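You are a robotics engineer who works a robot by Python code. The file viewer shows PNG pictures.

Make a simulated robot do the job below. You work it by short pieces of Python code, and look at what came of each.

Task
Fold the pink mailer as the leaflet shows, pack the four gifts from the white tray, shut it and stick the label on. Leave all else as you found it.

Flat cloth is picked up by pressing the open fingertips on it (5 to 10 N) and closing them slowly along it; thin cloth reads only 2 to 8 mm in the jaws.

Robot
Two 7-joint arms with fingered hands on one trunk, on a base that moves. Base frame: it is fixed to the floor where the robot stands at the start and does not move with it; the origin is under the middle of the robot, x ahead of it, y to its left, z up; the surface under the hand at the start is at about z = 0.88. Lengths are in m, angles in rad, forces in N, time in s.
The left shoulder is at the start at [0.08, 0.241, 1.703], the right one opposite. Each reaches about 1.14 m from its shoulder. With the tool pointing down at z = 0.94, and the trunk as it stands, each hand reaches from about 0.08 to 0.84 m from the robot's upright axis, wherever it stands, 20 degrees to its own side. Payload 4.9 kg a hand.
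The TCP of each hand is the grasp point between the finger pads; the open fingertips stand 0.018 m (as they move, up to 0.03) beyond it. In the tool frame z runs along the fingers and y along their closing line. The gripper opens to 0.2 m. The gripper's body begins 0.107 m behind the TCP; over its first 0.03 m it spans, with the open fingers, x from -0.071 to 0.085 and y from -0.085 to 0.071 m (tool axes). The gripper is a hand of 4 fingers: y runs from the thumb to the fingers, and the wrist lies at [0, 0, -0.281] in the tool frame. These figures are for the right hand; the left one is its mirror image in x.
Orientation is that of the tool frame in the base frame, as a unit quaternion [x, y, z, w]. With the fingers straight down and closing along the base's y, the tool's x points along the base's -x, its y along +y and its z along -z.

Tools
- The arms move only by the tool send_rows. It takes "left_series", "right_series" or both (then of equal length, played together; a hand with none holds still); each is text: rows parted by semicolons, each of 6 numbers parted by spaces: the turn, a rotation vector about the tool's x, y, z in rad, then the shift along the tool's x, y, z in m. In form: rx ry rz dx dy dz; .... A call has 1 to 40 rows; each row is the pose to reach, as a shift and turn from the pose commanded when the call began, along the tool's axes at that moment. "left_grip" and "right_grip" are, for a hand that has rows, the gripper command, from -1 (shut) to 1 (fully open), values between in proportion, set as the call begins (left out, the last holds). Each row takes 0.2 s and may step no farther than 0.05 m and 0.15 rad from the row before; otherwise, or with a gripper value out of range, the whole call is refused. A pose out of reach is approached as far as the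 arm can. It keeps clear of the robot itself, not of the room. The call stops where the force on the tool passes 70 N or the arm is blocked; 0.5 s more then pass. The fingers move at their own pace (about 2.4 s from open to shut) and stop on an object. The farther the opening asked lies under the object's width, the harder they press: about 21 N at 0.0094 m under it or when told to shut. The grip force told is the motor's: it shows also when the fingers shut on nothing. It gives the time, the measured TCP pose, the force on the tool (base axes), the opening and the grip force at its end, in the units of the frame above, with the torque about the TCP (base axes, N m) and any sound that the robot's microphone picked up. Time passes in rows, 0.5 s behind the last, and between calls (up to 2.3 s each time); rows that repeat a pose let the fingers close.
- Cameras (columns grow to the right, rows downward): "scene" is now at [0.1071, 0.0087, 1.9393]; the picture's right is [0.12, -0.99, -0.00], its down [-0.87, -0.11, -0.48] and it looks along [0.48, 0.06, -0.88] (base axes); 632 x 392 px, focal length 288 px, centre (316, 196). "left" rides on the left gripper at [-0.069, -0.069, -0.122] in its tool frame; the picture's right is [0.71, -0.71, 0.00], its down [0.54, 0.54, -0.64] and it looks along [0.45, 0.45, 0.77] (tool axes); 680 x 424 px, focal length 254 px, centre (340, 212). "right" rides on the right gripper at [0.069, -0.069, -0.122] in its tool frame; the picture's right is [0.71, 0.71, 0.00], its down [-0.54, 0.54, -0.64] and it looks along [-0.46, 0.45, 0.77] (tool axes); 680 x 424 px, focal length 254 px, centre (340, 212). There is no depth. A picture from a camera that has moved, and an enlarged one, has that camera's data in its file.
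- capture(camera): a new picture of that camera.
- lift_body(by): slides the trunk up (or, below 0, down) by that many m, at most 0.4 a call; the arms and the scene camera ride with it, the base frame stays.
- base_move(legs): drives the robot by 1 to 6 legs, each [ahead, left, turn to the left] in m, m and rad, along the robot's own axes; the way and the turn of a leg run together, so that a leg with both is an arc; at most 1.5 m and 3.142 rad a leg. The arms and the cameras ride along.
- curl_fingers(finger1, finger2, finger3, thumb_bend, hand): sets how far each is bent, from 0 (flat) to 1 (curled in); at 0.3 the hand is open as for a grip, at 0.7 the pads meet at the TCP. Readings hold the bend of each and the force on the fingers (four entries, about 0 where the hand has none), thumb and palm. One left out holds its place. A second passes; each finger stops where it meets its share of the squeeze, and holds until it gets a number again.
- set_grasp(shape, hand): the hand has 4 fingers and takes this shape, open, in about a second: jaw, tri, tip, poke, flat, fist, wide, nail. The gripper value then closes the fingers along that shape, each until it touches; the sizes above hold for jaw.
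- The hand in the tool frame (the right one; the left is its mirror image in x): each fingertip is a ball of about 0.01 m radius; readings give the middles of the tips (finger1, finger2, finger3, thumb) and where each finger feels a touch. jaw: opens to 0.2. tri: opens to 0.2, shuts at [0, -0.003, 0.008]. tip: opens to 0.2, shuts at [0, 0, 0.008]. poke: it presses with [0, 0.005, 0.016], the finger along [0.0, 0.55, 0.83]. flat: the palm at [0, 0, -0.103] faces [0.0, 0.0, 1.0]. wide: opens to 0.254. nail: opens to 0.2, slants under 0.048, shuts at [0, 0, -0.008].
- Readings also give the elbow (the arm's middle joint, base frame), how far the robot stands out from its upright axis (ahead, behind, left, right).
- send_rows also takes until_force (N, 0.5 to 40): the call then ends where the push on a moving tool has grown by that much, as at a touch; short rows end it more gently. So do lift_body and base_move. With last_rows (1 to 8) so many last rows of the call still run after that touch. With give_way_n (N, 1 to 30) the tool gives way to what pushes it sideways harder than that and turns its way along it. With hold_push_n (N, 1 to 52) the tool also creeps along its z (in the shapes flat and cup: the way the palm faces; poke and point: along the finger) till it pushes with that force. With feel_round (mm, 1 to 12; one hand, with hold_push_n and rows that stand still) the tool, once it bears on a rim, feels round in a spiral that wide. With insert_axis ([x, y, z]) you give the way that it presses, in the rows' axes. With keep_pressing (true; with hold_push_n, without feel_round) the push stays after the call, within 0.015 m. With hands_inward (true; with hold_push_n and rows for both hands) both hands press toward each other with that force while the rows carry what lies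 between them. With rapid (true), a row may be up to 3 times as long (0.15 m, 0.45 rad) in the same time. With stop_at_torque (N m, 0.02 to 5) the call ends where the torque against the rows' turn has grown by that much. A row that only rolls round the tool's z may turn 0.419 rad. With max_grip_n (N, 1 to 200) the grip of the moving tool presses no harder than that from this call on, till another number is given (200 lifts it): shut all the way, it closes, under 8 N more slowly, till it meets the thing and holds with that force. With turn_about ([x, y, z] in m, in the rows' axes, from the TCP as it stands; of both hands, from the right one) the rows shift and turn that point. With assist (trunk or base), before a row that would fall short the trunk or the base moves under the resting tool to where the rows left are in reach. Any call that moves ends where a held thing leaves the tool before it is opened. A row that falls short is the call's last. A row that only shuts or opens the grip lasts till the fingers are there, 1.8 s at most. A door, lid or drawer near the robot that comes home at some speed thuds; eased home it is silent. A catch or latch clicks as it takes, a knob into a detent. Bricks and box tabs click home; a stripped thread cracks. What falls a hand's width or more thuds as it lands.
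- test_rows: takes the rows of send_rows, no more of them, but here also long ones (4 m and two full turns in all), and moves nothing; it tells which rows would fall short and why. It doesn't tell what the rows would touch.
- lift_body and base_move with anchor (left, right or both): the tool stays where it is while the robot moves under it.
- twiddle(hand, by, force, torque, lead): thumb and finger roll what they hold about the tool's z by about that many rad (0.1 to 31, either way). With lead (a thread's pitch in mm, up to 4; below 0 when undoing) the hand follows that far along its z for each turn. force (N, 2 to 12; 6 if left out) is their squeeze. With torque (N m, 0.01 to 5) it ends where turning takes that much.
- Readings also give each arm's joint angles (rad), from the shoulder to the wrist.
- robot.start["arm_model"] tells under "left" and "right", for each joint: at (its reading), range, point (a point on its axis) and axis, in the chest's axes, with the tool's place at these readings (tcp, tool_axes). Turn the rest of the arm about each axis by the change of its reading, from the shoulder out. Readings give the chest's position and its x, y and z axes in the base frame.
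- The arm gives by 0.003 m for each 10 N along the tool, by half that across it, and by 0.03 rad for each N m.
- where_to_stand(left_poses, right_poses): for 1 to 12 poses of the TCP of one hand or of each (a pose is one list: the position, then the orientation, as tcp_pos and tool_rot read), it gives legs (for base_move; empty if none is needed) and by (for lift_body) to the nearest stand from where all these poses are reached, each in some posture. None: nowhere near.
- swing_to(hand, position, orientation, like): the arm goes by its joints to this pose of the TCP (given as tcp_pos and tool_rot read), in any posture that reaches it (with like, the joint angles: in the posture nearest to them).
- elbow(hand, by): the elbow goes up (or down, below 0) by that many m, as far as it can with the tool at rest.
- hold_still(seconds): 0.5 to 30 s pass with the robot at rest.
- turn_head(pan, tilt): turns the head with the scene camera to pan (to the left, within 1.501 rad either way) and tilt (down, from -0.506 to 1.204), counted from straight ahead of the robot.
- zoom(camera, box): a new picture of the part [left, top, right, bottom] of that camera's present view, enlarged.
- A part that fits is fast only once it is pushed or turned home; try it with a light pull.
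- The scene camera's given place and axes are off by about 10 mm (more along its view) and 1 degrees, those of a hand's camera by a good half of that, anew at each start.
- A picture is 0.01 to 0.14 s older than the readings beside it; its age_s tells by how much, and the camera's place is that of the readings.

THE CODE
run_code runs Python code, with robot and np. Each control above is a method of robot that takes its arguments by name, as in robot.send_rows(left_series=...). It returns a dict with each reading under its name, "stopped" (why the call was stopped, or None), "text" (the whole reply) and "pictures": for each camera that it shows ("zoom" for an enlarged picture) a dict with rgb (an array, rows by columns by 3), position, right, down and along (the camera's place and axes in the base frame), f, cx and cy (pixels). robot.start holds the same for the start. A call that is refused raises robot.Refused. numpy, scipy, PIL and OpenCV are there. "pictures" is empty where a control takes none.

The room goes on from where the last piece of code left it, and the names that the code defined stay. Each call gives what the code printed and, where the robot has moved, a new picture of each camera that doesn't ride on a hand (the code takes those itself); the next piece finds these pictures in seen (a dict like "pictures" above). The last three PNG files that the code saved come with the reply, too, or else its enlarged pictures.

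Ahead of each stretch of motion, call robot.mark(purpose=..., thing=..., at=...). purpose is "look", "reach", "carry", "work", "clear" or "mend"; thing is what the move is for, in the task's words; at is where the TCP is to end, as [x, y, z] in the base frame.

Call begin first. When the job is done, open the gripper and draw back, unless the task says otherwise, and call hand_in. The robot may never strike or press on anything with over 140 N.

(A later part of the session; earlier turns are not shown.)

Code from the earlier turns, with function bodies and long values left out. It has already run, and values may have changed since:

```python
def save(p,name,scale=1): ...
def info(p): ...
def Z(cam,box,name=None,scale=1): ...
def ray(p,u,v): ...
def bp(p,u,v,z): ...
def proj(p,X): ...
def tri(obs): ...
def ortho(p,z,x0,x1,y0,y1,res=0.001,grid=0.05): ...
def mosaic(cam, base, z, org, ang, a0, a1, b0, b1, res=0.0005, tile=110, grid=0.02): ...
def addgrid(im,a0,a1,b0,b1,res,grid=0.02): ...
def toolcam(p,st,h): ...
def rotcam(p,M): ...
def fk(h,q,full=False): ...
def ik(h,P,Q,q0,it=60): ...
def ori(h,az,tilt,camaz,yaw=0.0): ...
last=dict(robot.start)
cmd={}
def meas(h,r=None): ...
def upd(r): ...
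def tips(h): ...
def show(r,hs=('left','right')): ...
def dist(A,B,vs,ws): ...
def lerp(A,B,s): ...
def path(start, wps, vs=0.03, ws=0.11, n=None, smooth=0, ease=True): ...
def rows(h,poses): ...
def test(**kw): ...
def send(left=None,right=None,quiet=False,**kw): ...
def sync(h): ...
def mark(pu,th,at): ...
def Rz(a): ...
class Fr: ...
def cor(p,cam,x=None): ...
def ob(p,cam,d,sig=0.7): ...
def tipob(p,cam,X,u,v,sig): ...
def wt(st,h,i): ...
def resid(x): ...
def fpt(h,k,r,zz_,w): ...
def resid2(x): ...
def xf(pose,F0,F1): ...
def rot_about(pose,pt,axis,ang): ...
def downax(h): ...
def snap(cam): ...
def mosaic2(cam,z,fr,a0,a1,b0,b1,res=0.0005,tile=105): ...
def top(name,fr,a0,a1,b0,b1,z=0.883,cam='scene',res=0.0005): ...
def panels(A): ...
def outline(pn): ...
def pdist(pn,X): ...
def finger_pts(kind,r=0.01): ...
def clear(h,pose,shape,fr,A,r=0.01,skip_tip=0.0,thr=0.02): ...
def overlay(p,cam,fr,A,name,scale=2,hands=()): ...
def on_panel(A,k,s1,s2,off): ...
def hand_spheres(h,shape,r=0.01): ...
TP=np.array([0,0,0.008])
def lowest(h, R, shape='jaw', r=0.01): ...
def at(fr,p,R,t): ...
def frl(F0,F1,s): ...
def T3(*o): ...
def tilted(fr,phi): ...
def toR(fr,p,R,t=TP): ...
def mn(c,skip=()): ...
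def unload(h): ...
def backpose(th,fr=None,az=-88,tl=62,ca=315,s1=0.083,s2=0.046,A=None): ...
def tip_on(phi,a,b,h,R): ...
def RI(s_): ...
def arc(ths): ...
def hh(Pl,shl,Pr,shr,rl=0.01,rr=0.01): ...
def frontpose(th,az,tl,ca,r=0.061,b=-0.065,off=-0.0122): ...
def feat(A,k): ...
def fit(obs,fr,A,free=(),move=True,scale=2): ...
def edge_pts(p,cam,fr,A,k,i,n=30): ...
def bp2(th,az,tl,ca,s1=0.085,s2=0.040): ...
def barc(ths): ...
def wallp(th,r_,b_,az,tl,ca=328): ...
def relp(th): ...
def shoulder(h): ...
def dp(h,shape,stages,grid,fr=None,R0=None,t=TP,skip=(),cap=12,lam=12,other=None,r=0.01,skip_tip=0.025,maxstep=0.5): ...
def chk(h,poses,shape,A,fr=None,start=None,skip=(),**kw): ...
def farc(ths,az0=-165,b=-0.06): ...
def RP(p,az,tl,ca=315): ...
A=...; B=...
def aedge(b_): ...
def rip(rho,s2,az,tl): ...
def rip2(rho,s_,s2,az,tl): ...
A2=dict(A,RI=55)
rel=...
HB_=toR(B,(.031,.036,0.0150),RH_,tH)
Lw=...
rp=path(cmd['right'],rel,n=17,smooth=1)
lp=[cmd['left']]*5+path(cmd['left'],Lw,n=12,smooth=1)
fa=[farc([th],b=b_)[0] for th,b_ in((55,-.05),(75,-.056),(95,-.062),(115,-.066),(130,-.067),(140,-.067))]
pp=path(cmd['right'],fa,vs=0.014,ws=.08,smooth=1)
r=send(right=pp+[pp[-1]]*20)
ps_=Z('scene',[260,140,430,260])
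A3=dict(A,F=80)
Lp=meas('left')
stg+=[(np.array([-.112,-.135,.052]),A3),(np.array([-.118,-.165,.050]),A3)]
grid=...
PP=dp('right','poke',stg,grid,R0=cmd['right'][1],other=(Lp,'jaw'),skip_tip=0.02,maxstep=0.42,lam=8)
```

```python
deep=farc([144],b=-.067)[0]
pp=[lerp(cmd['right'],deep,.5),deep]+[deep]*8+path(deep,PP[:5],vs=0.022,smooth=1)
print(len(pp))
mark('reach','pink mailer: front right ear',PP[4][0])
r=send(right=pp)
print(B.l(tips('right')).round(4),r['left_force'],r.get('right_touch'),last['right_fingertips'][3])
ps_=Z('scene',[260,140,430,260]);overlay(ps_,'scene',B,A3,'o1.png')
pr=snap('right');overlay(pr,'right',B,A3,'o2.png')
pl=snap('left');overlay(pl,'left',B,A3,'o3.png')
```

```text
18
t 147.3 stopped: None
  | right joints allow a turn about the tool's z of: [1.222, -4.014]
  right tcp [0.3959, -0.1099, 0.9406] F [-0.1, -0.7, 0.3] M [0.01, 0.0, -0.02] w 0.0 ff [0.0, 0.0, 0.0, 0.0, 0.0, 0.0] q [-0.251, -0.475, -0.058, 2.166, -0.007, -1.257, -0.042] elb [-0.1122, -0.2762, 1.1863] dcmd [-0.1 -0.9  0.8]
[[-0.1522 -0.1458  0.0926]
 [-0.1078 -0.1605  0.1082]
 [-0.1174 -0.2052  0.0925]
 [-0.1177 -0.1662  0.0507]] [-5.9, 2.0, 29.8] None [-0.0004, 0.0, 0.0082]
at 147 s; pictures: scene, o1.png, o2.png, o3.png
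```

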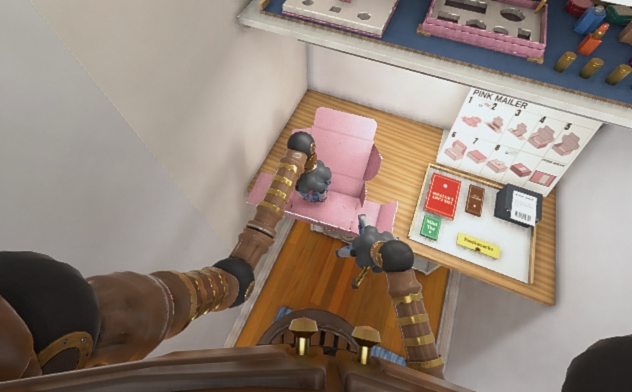

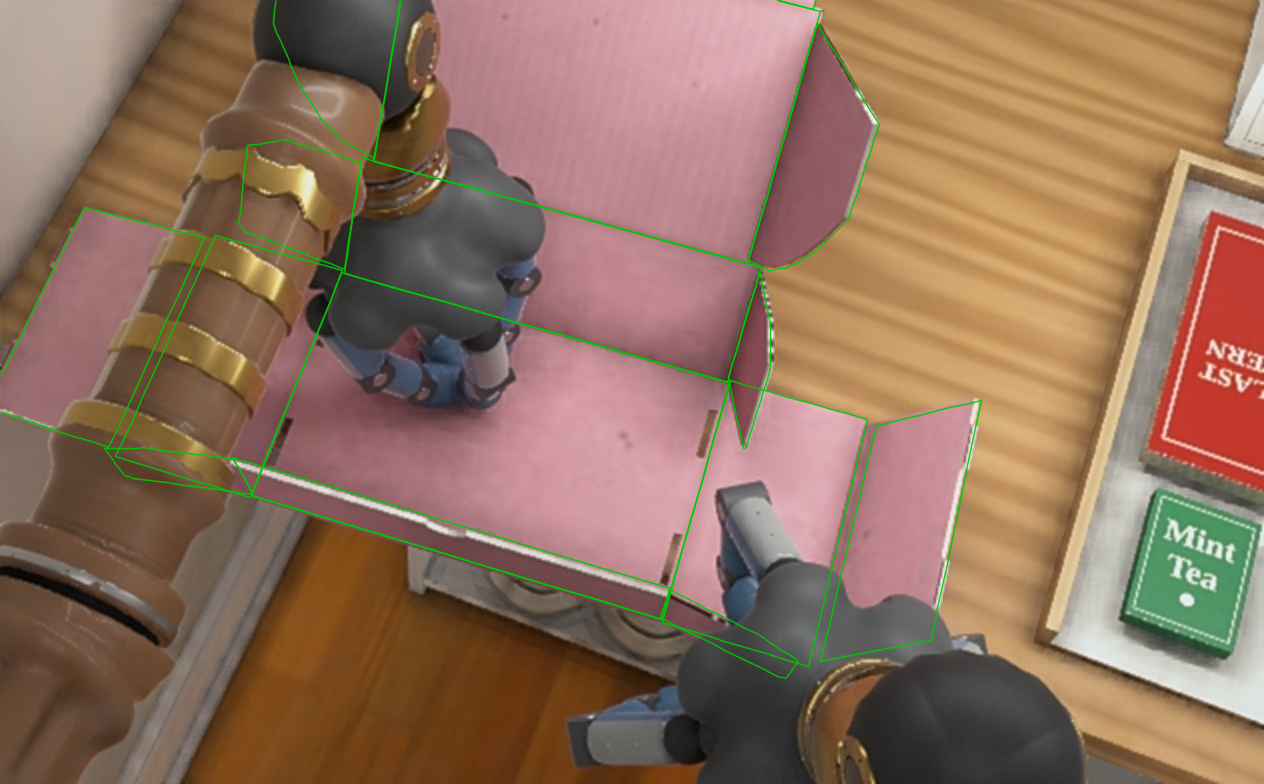

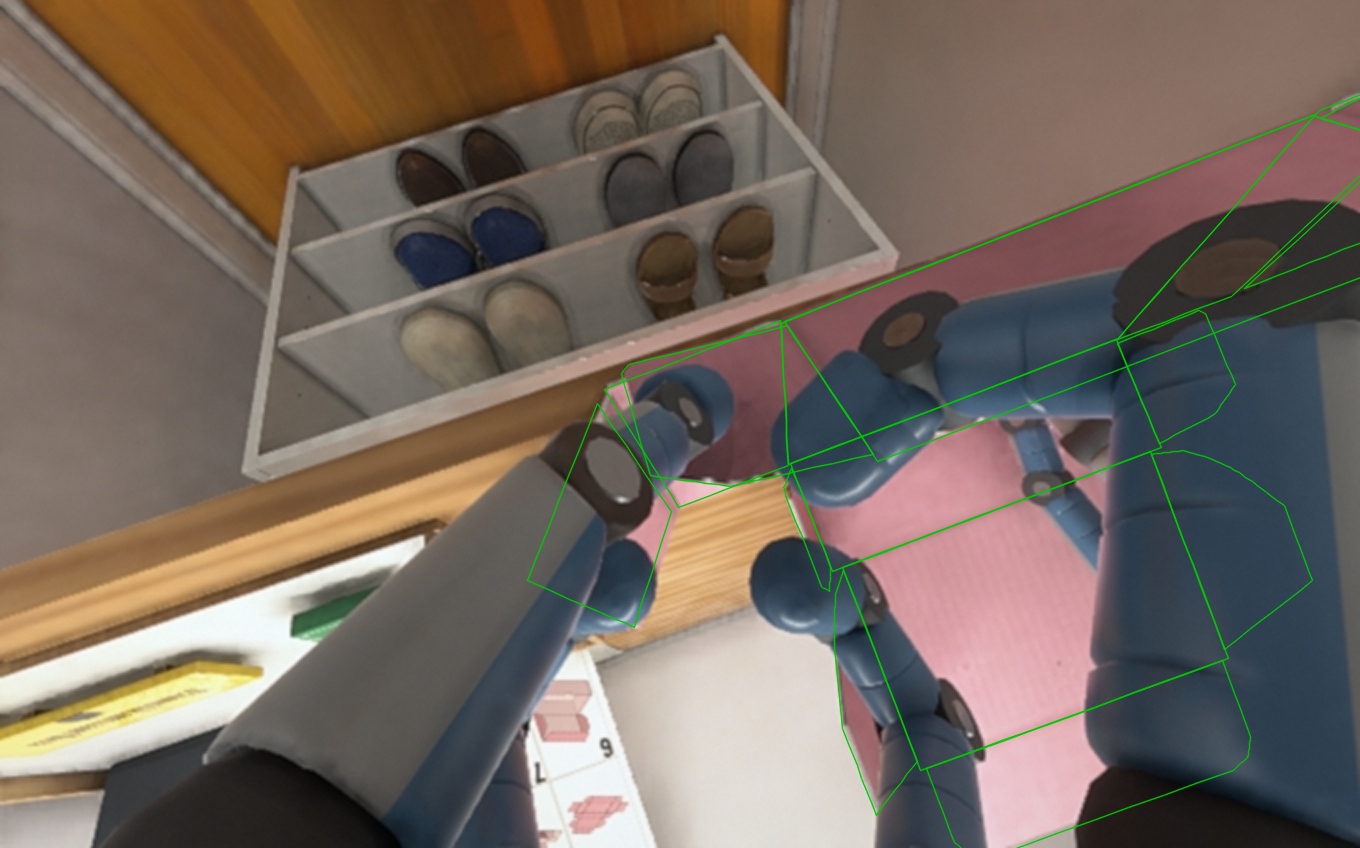

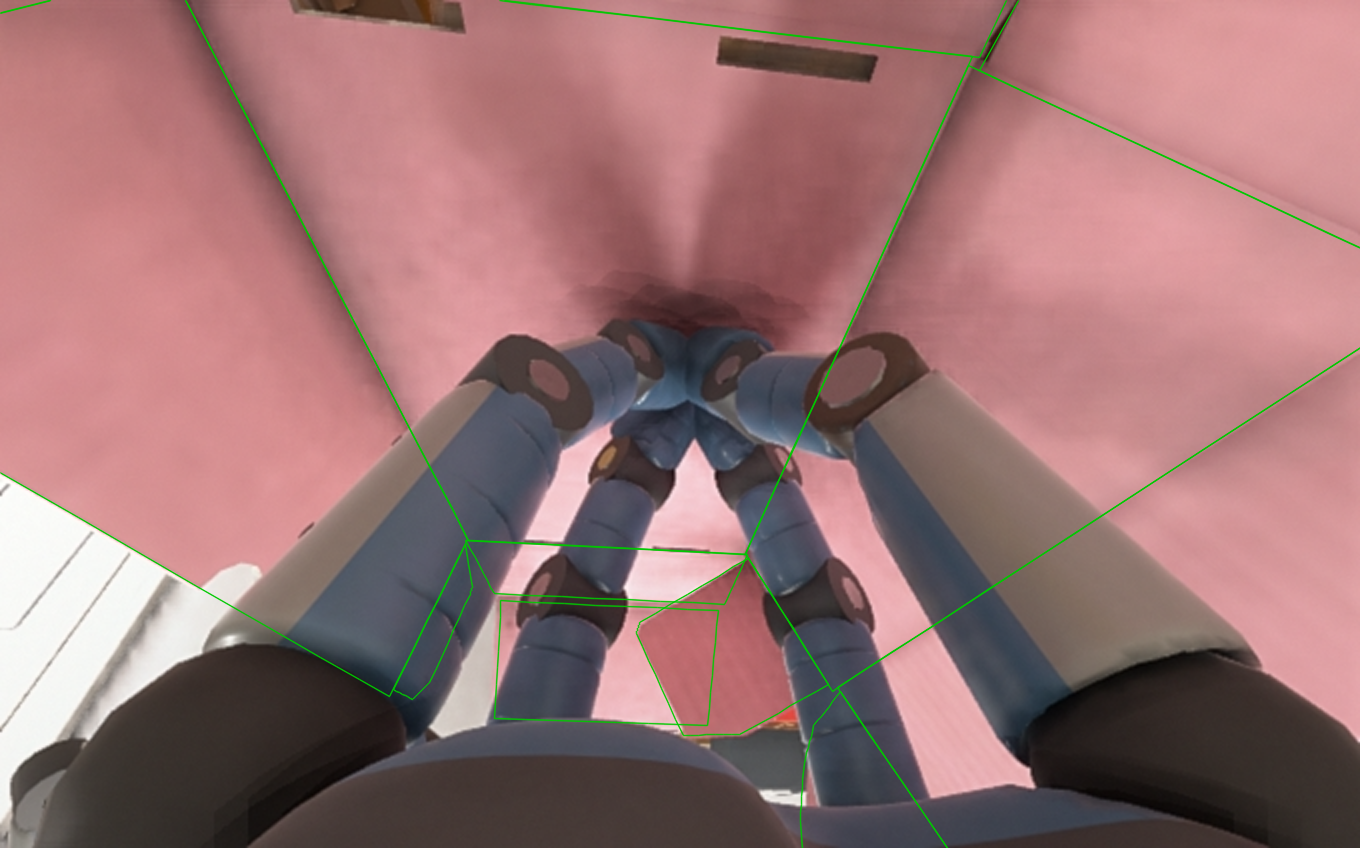

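```python
A['F']=80
pp=path(cmd['right'],PP[5:],vs=0.012,ws=.09,smooth=1)
print(len(pp))
mark('work','pink mailer: fold the front right ear in',PP[-1][0])
r=send(right=pp+[pp[-1]]*10)
print(B.l(tips('right')).round(4),r['left_force'],r.get('right_touch'),last['right_fingertips'][3])
AA=dict(A,FR=134,F=72)
ps_=Z('scene',[260,140,430,260]);overlay(ps_,'scene',B,AA,'o1.png')
pr=snap('right');overlay(pr,'right',B,AA,'o2.png')
pl=snap('left');overlay(pl,'left',B,AA,'o3.png')
```

```text
15
t 152.4 stopped: None
  | right joints allow a turn about the tool's z of: [3.316, -2.618]
  right tcp [0.4809, -0.0479, 0.9514] F [0.2, -0.5, 0.7] M [0.01, -0.01, -0.01] w 0.0 ff [0.0, 0.1, 0.0, 0.0, 0.6, 0.0] q [-0.278, -0.021, 0.126, 1.815, 0.449, -1.742, -0.363] elb [0.0857, -0.2319, 1.1548] dcmd [-0.2  1.7  0.8]
[[-0.068  -0.0854  0.1161]
 [-0.019  -0.0846  0.1115]
 [-0.0206 -0.1282  0.0906]
 [-0.0506 -0.0894  0.0612]] [-6.4, 2.4, 29.4] [None, None, None, [0.0062, -0.0033, 0.0196]] [-0.0002, -0.0019, 0.008]
at 152 s; pictures: scene, o1.png, o2.png, o3.png
```

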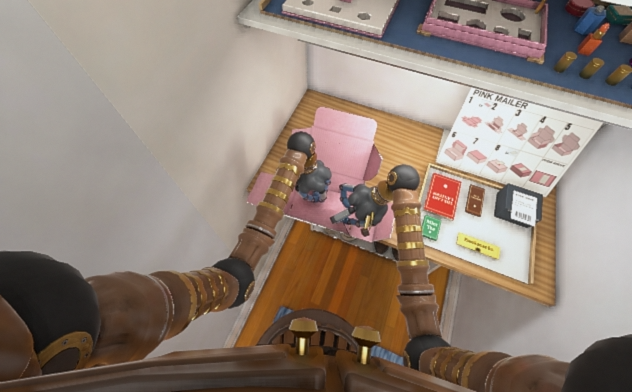

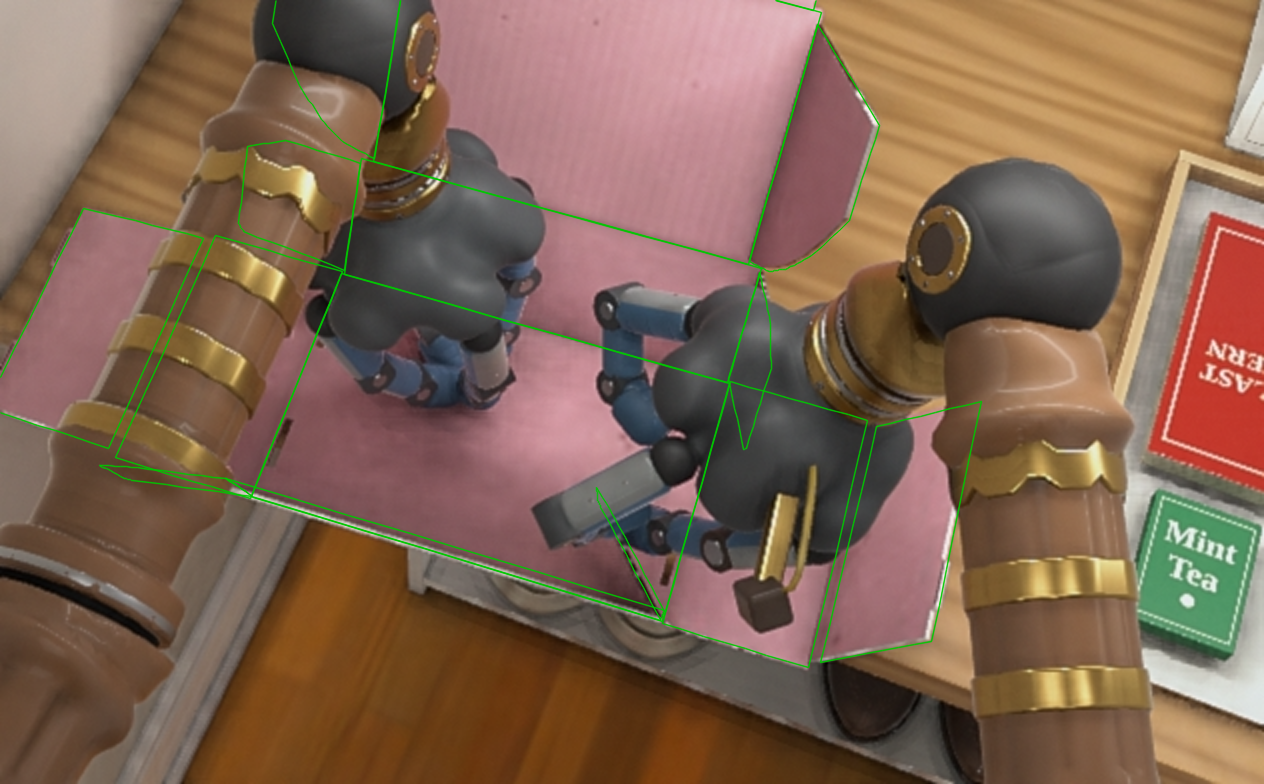

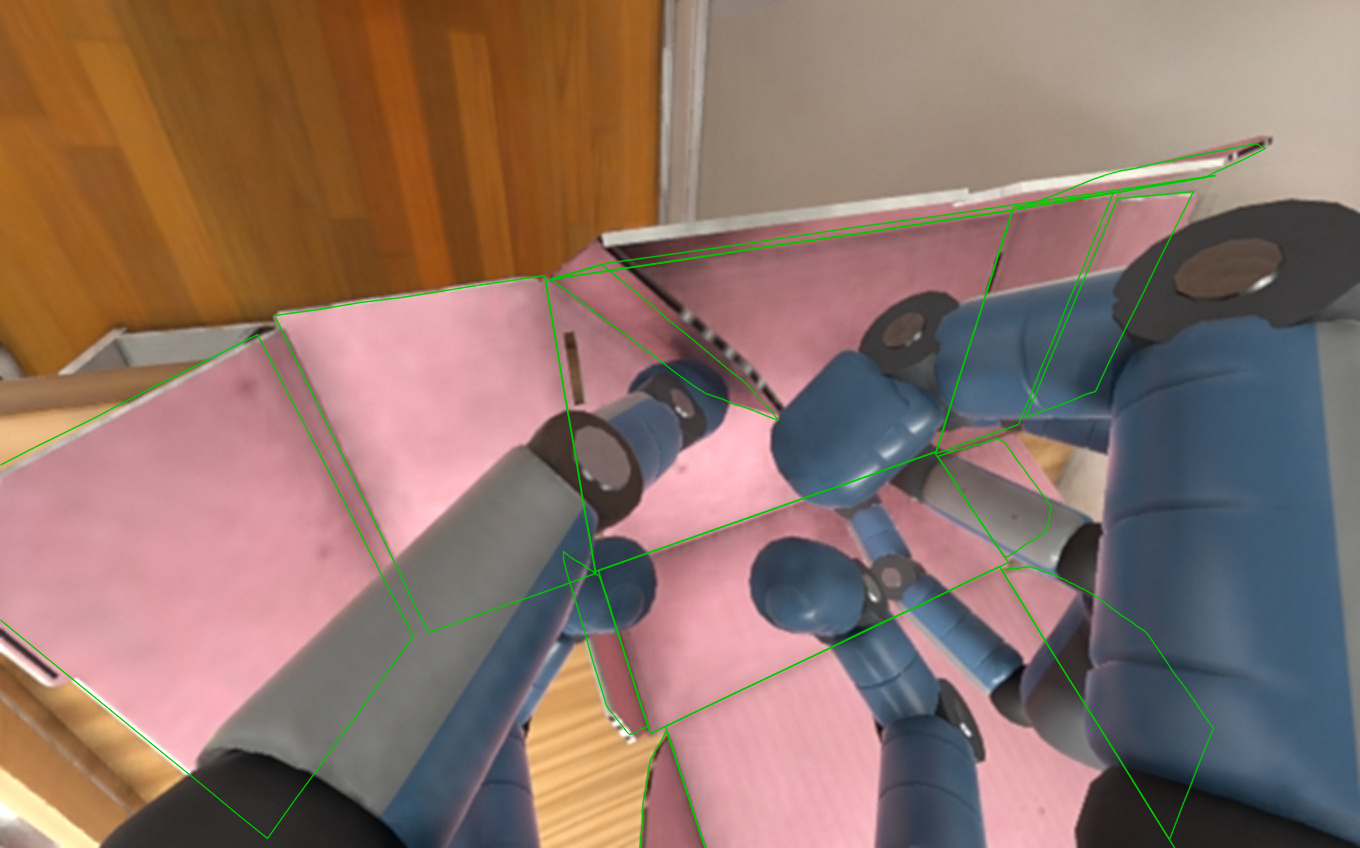

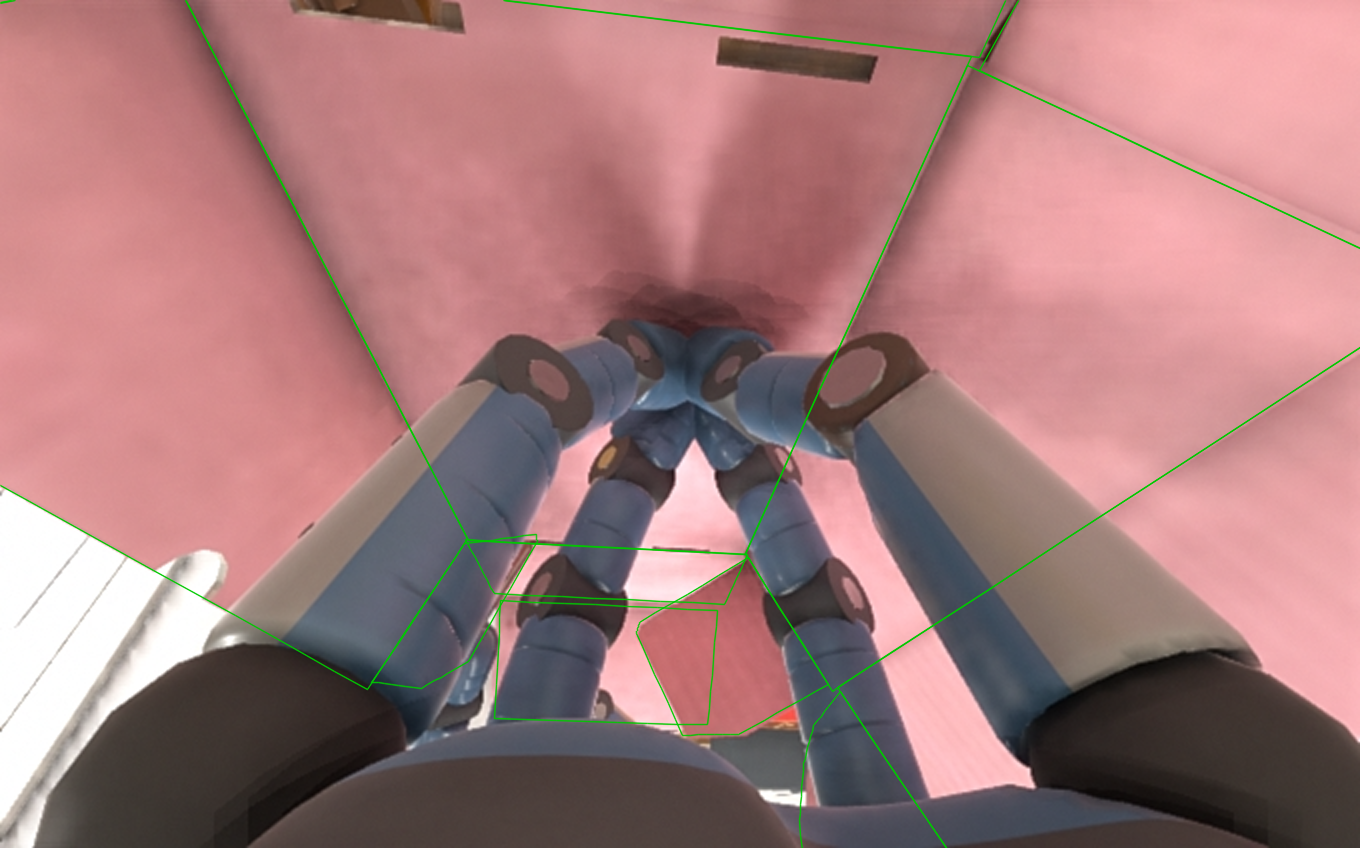

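```python
A4=dict(A,F=79,FR=68)
RL2=ori('left',112,38,108,B.yaw);tL2=lowest('left',RL2)
HB2=toR(B,(.008,.045,0.0135),RL2,tL2)
print(clear('left',HB2,'jaw',B,dict(A4,B=90,F=90,RO=90,RI=90,BR=90,FR=90),thr=.03))
stg=[]
for e_,f_ in((105,75),(80,78),(58,79)):
    AA=dict(A4,FR=max(e_,68),F=f_);stg.append((on_panel(dict(AA,FR=e_),'FR',0.052,0.050,-0.0115),AA))
b0=-.183;ae=aedge(b0);print(ae)
stg+=[(np.array([-.075,-.172,.048]),A4),(np.array([-.105,-.18,.025]),A4),(np.array([-.103,b0,-.008]),A4),(np.array([-.088,b0,-.017]),A4),(np.array([ae-.017,b0,-.017]),A4)]
def Aro(phi,rho=55):
    return dict(A4,RO=phi,RI=rho,FR=np.interp(phi,[25,50,70,90],[68,80,86,90]),BR=np.interp(phi,[62,90],[75,91]))
for phi,s_,s2 in((12,.065,ae-.017),(25,.065,ae-.017),(38,.064,ae-.015),(52,.062,-.062),(66,.059,-.055),(78,.056,-.05),(90,.053,-.047)):
    stg.append((on_panel(Aro(phi),'RO',s_,s2,-0.0115),Aro(phi)))
grid=[(az,tl,ca) for az in range(-180,-74,15) for tl in(25,35,45,53,60) for ca in(255,270,285,300,315,330,345)]
PP=dp('right','poke',stg,grid,R0=cmd['right'][1],other=(HB2,'jaw'),skip_tip=0.018,maxstep=0.45,lam=6)
for s_,p_ in zip(stg,PP):print(np.round(s_[0],3),clear('right',p_,'poke',B,s_[1],thr=.015),hh(HB2,'jaw',p_,'poke'))
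```

```text
{'base': 1, 'F': 2, 'FL': 3, 'B': 26, 'lid': 25, 'desk': 3}
-0.05474398106964116
[((-90, 25, 270), 13), ((-105, 25, 285), 30), ((-120, 25, 300), 30), ((-150, 25, 315), 12), ((-165, 35, 330), 30), ((-165, 45, 330), 30), ((-165, 53, 330), 30), ((-165, 60, 330), 10), ((-165, 60, 330), 8), ((-150, 60, 330), 9), ((-150, 60, 345), 10), ((-135, 60, 345), 5), ((-120, 60, 330), 8), ((-120, 60, 330), 30), ((-120, 60, 330), 30)]
[-0.038 -0.115  0.061] {'FR': -1} 111
[-0.039 -0.138  0.058] {'FR': -1} 132
[-0.049 -0.155  0.056] {'FR': 8} 144
[-0.075 -0.172  0.048] {'RI': 12} 159
[-0.105 -0.18   0.025] {} 169
[-0.103 -0.183 -0.008] {'RO': 13} 177
[-0.088 -0.183 -0.017] {'RO': 6} 180
[-0.072 -0.183 -0.017] {'RO': 4, 'RI': 12, 'desk': 6} 182
[-0.072 -0.185  0.002] {'RO': -1, 'RI': 11, 'desk': 6} 186
[-0.072 -0.183  0.016] {'RO': -1, 'RI': 11, 'desk': 13} 189
[-0.07  -0.177  0.03 ] {'RO': -1, 'RI': 12} 175
[-0.062 -0.166  0.041] {'RO': -1, 'RI': 5} 172
[-0.055 -0.154  0.048] {'RO': -1, 'RI': 8} 168
[-0.05  -0.142  0.052] {'FR': 10, 'RO': -1} 156
[-0.047 -0.13   0.052] {'FR': 0, 'RO': -1} 144
at 152 s; pictures: none, as the robot has not moved
```

```python
Afin=dict(A4,B=90,F=90,RO=90,RI=90,BR=90,FR=90)
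for az,a_ in((98,.008),(102,.008),(102,.012),(95,.004)):
    R_=ori('left',az,36,az-2,B.yaw);print(az,a_,clear('left',toR(B,(a_,.045,0.0135),R_,lowest('left',R_)),'jaw',B,Afin,thr=.03))
RL2=ori('left',100,36,98,B.yaw);tL2=lowest('left',RL2);HB2=toR(B,(.008,.045,0.0145),RL2,tL2)
rp=path(cmd['right'],PP[:8],vs=.022,ws=.11,smooth=1);print(len(rp))
chk('right',rp,'poke',A4)
def Rz_(p,dz):return (p[0]+np.array([0,0,dz]),p[1])
cmd['left']=unload('left')
lp=[cmd['left']]*5+path(cmd['left'],[Rz_(lerp(meas('left'),HB2,.15),.007),Rz_(lerp(meas('left'),HB2,.8),.007),HB2],n=len(rp)-5,smooth=1)
chk('left',lp,'jaw',A4)
print([hh(a_,'jaw',b_,'poke') for a_,b_ in zip(lp,rp)])
r=test(left=lp,right=rp)
r=test(right=rp+path(rp[-1],PP[8:],vs=.03,ws=.12))
```

```text
98 0.008 {'base': 1, 'F': 23, 'FL': 23, 'B': 22, 'BL': 27, 'lid': 15, 'DL': 11, 'desk': 3}
102 0.008 {'base': 1, 'F': 18, 'FL': 18, 'B': 22, 'lid': 21, 'DL': 17, 'desk': 3}
102 0.012 {'base': 1, 'F': 21, 'FL': 22, 'B': 18, 'BL': 28, 'lid': 17, 'DL': 13, 'desk': 3}
95 0.004 {'base': 1, 'F': 24, 'FL': 24, 'B': 26, 'BL': 27, 'lid': 14, 'DL': 11, 'desk': 3}
14
right -3FR -12FR -12FR -8FR 7FR 16F 12RI 6RI 5RI 11RI 10RO 5RO 3RO 3RO
left -9base -9base -9base -9base -9base -7base 0base 6base 8base 8base 8base 7base 5base 2base
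[46, 64, 84, 100, 111, 126, 139, 148, 156, 165, 173, 179, 184, 187]
every row is in reach
left fingertips at the last pose, as now bent (base frame): [[0.55, 0.075, 0.894], [0.553, 0.063, 0.9], [0.566, 0.063, 0.9], [0.564, 0.075, 0.895]]
right fingertips at the last pose, as now bent (base frame): [[0.394, -0.105, 0.881], [0.417, -0.128, 0.919], [0.409, -0.17, 0.897], [0.44, -0.135, 0.865]]
every row is in reach
right fingertips at the last pose, as now bent (base frame): [[0.421, -0.1, 0.951], [0.453, -0.1, 0.988], [0.477, -0.136, 0.966], [0.475, -0.089, 0.934]]
at 152 s; pictures: scene
```

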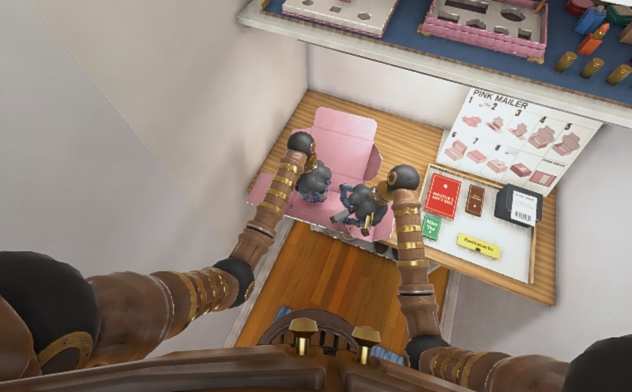

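```python
def reP(P_,p):return toR(B,p,P_[1])
W=PP[:3]+[reP(PP[3],(-.078,-.170,.050)),reP(PP[4],(-.112,-.177,.027)),reP(PP[5],(-.111,b0,-.012)),reP(PP[6],(-.094,b0,-.020)),reP(PP[7],(ae-.017,b0,-.018))]
rp=path(cmd['right'],W,vs=.019,ws=.11,smooth=1);print(len(rp))
chk('right',rp,'poke',A4)
lp=[cmd['left']]*5+path(cmd['left'],[Rz_(lerp(meas('left'),HB2,.15),.008),Rz_(lerp(meas('left'),HB2,.8),.008),Rz_(HB2,.001)],n=len(rp)-5,smooth=1)
mark('reach','pink mailer: right side wall',rp[-1][0])
r=send(left=lp,right=rp)
mark('work','pink mailer: hold the base down',HB2[0])
r=send(left=[cmd['left']]*6,hold_push_n=30,insert_axis=downax('left'),keep_pressing=True)
print(B.l(tips('left')).round(4),B.l(tips('right')).round(4))
ps_=Z('scene',[260,140,430,260]);overlay(ps_,'scene',B,A4,'o1.png')
pr=snap('right');overlay(pr,'right',B,A4,'o2.png')
pl=snap('left');overlay(pl,'left',B,A4,'o3.png')
```

```text
15
right -2FR -10FR -12FR -12FR 2FR 14FR 16RI 11RI 10RI 15RI 21RO 18RO 12RO 6RO 4RO
t 156.4 stopped: None
  | left joints allow a turn about the tool's z of: [0.524, -5.411]
  | right joints allow a turn about the tool's z of: [0.698, -4.712]
  left tcp [0.5581, 0.0757, 0.9041] F [-0.4, 0.2, 1.2] M [-0.01, 0.01, 0.0] w 0.0 ff [0.0, 0.0, 0.0, 0.0, 0.0, 0.0] q [-0.108, 0.117, 0.106, 1.48, 0.62, -1.592, -2.388] elb [0.1423, 0.2413, 1.1628] dcmd [-2.6  0.7 -4.5]
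  right tcp [0.4332, -0.1359, 0.8685] F [-0.3, 0.1, -0.2] M [0.03, 0.02, 0.01] w 0.0 ff [0.0, 0.1, 0.0, 0.0, 0.0, 0.0] q [0.059, -0.602, -0.195, 1.752, -0.627, -0.134, 0.278] elb [-0.1676, -0.2165, 1.2115] dcmd [-1.4 -1.5  0. ]
t 157.8 stopped: None
  | left joints allow a turn about the tool's z of: [0.524, -5.411]
  left tcp [0.5597, 0.077, 0.9028] F [-2.6, 1.3, 31.2] M [-0.15, 0.07, -0.05] w 0.0 ff [0.0, 0.0, 0.0, 0.1, 55.5, 0.1] q [-0.105, 0.124, 0.108, 1.459, 0.625, -1.581, -2.403] elb [0.1489, 0.241, 1.1666] dcmd [0. 0. 0.]
[[-0.0016  0.0424  0.0114]
 [ 0.0023  0.0316  0.0178]
 [ 0.0152  0.0349  0.0176]
 [ 0.0103  0.0456  0.0133]] [[-0.1235 -0.1626 -0.0033]
 [-0.0973 -0.1812  0.0341]
 [-0.0974 -0.2243  0.0124]
 [-0.0718 -0.1841 -0.0188]]
at 158 s; pictures: scene, o1.png, o2.png, o3.png
```

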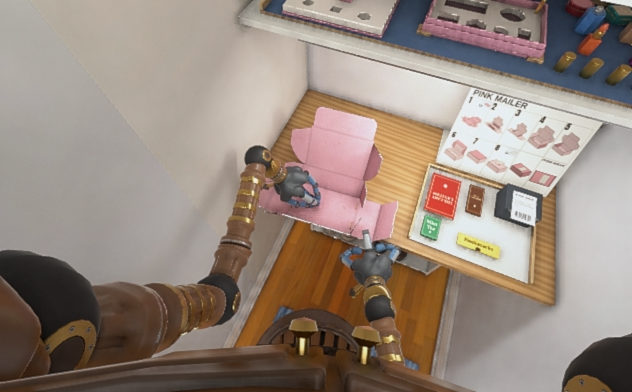

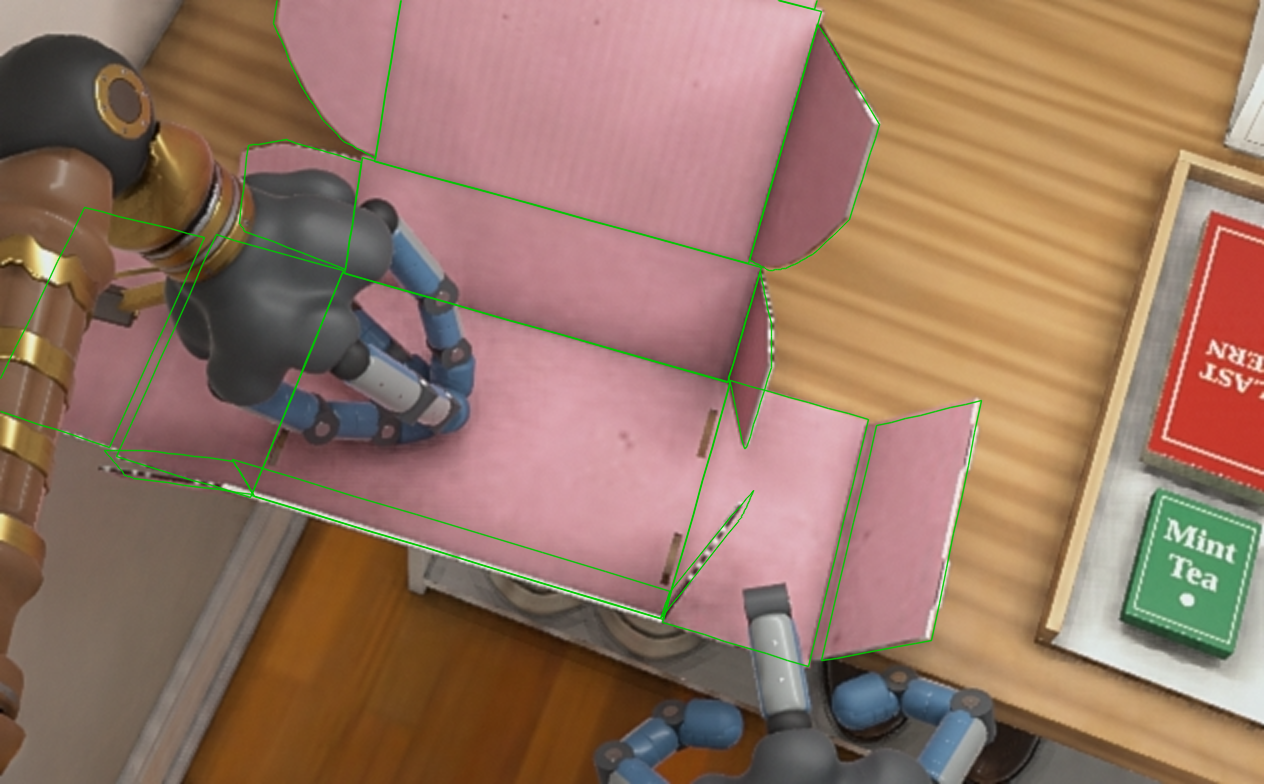

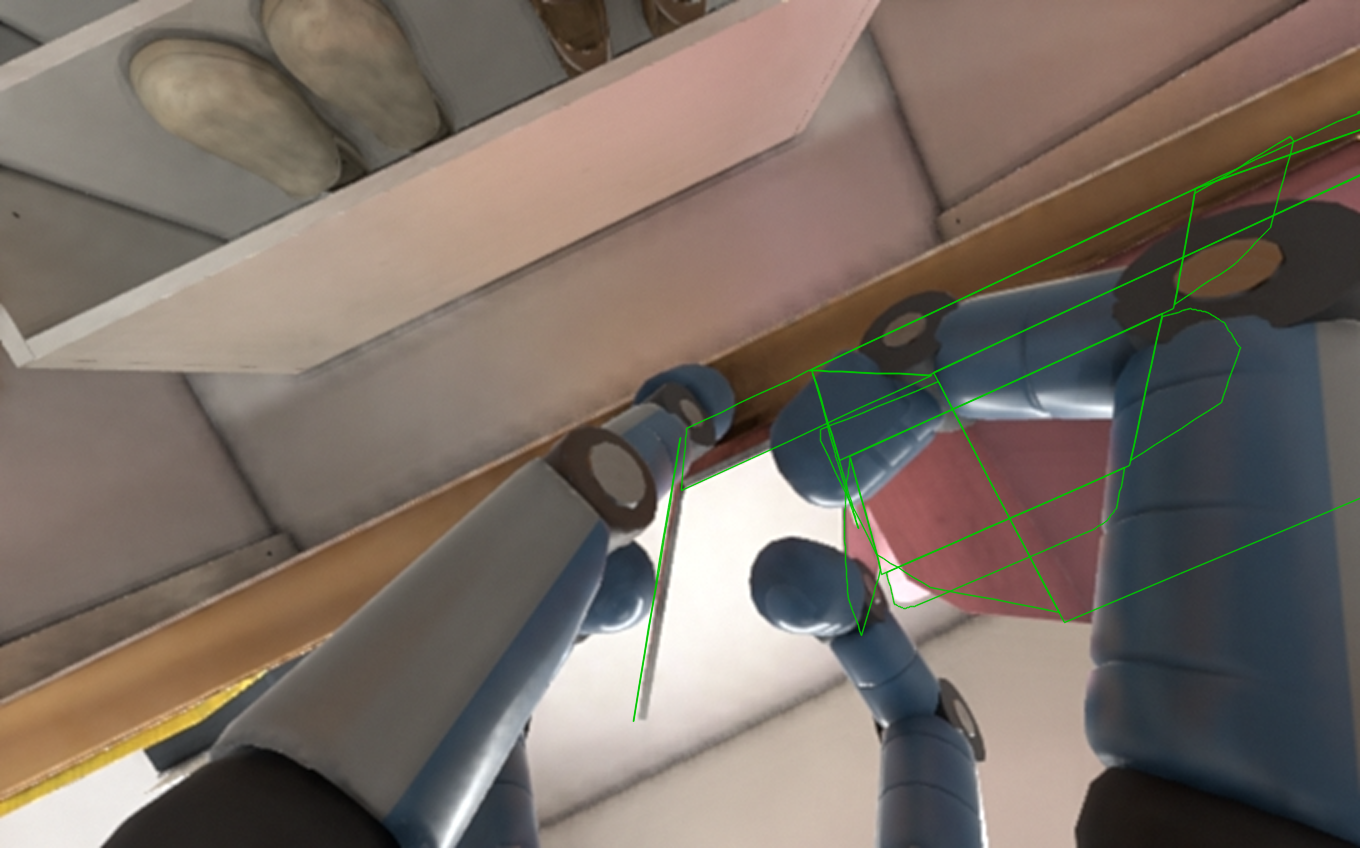

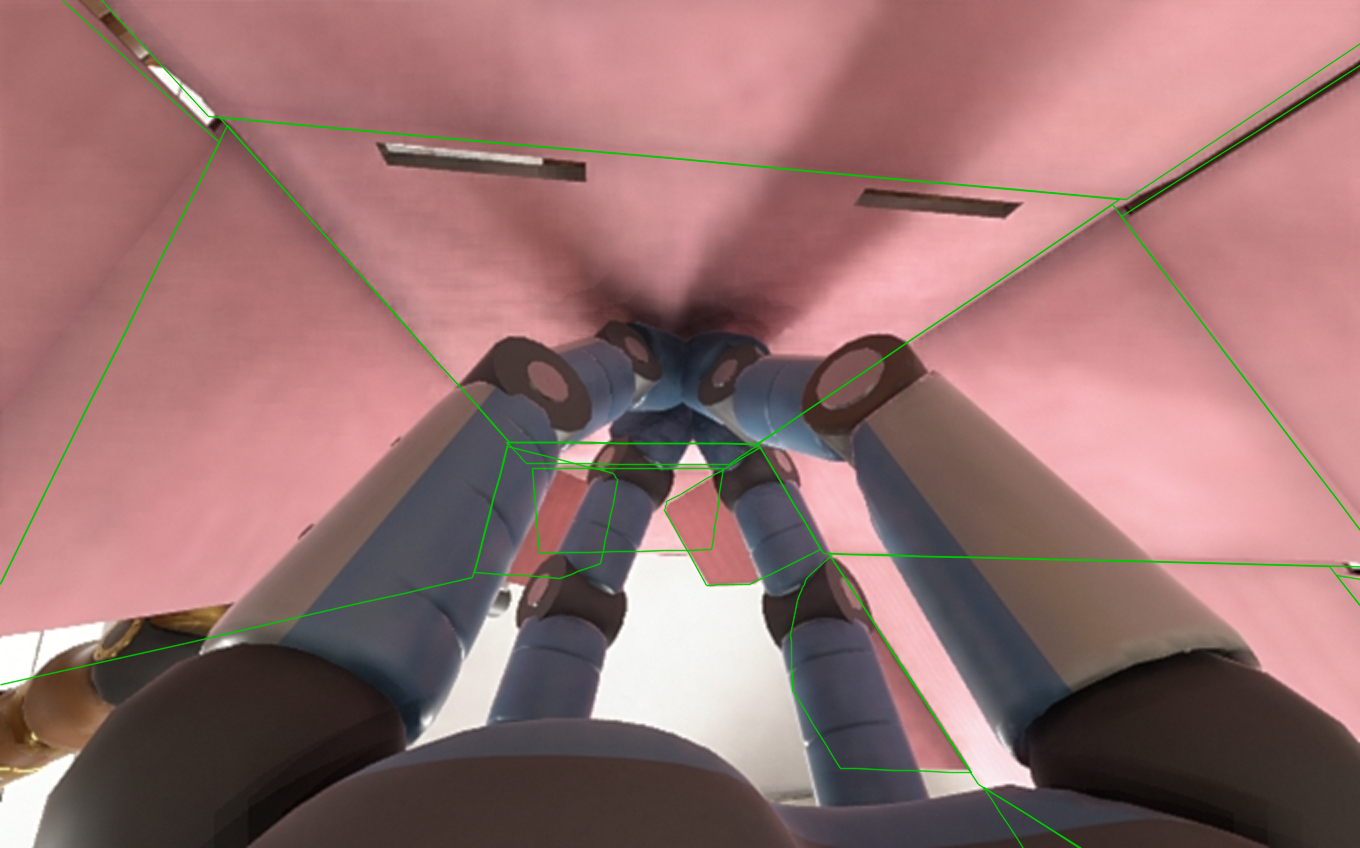

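```python
A4['F']=69;A.update(F=69,FR=68)
tab=((12,.065,ae-.017,-165,60,330),(25,.065,ae-.017,-157,60,335),(38,.064,ae-.016,-148,60,340),(52,.062,-.064,-136,60,338),(66,.059,-.056,-122,60,330),(78,.056,-.051,-112,60,325),(89,.053,-.047,-102,60,320))
up=[RP(on_panel(Aro(phi),'RO',s_,s2,-0.0115),az,tl,ca) for phi,s_,s2,az,tl,ca in tab]
for x,p_ in zip(tab,up):print(x[0],clear('right',p_,'poke',B,Aro(x[0]),thr=.015,skip_tip=.018))
pp=path(cmd['right'],up,vs=.009,ws=.09,smooth=1);print(len(pp))
r=test(right=pp)
assert 'every row' in r['text']
mark('work','pink mailer: raise the right side wall',up[-1][0])
r=send(right=pp+[pp[-1]]*2)
print(B.l(tips('right')).round(4),r['left_force'],r.get('right_touch'),last['right_fingertips'][3])
AA=Aro(89)
ps_=Z('scene',[260,140,430,260]);overlay(ps_,'scene',B,AA,'o1.png')
pr=snap('right');overlay(pr,'right',B,AA,'o2.png')
pl=snap('left');overlay(pl,'left',B,AA,'o3.png')
```

```text
12 {'RO': 8}
25 {'RO': 9}
38 {'RO': 10, 'RI': 14}
52 {'RO': 14, 'RI': 1}
66 {'RI': 8}
78 {}
89 {}
16
every row is in reach
right fingertips at the last pose, as now bent (base frame): [[0.427, -0.114, 0.956], [0.463, -0.109, 0.989], [0.492, -0.137, 0.961], [0.475, -0.089, 0.935]]
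t 161.8 stopped: None
  | right joints allow a turn about the tool's z of: [2.094, -4.538]
  right tcp [0.4755, -0.0972, 0.9395] F [-0.2, -3.4, 0.0] M [-0.01, 0.03, 0.0] w 0.0 ff [0.0, 0.0, 0.1, 0.0, 2.8, 0.0] q [-1.84, -0.998, 0.703, 1.719, -0.572, 0.197, 1.08] elb [0.176, -0.5737, 1.3369] dcmd [ 3.  -3.2  1. ]
[[-0.0856 -0.1677  0.0732]
 [-0.0518 -0.1573  0.1063]
 [-0.0179 -0.1784  0.0785]
 [-0.0437 -0.1357  0.0536]] [2.5, 1.1, 30.6] [None, None, None, [0.0065, -0.0002, 0.0193]] [-0.0001, -0.0004, 0.0062]
at 162 s; pictures: scene, o1.png, o2.png, o3.png
```

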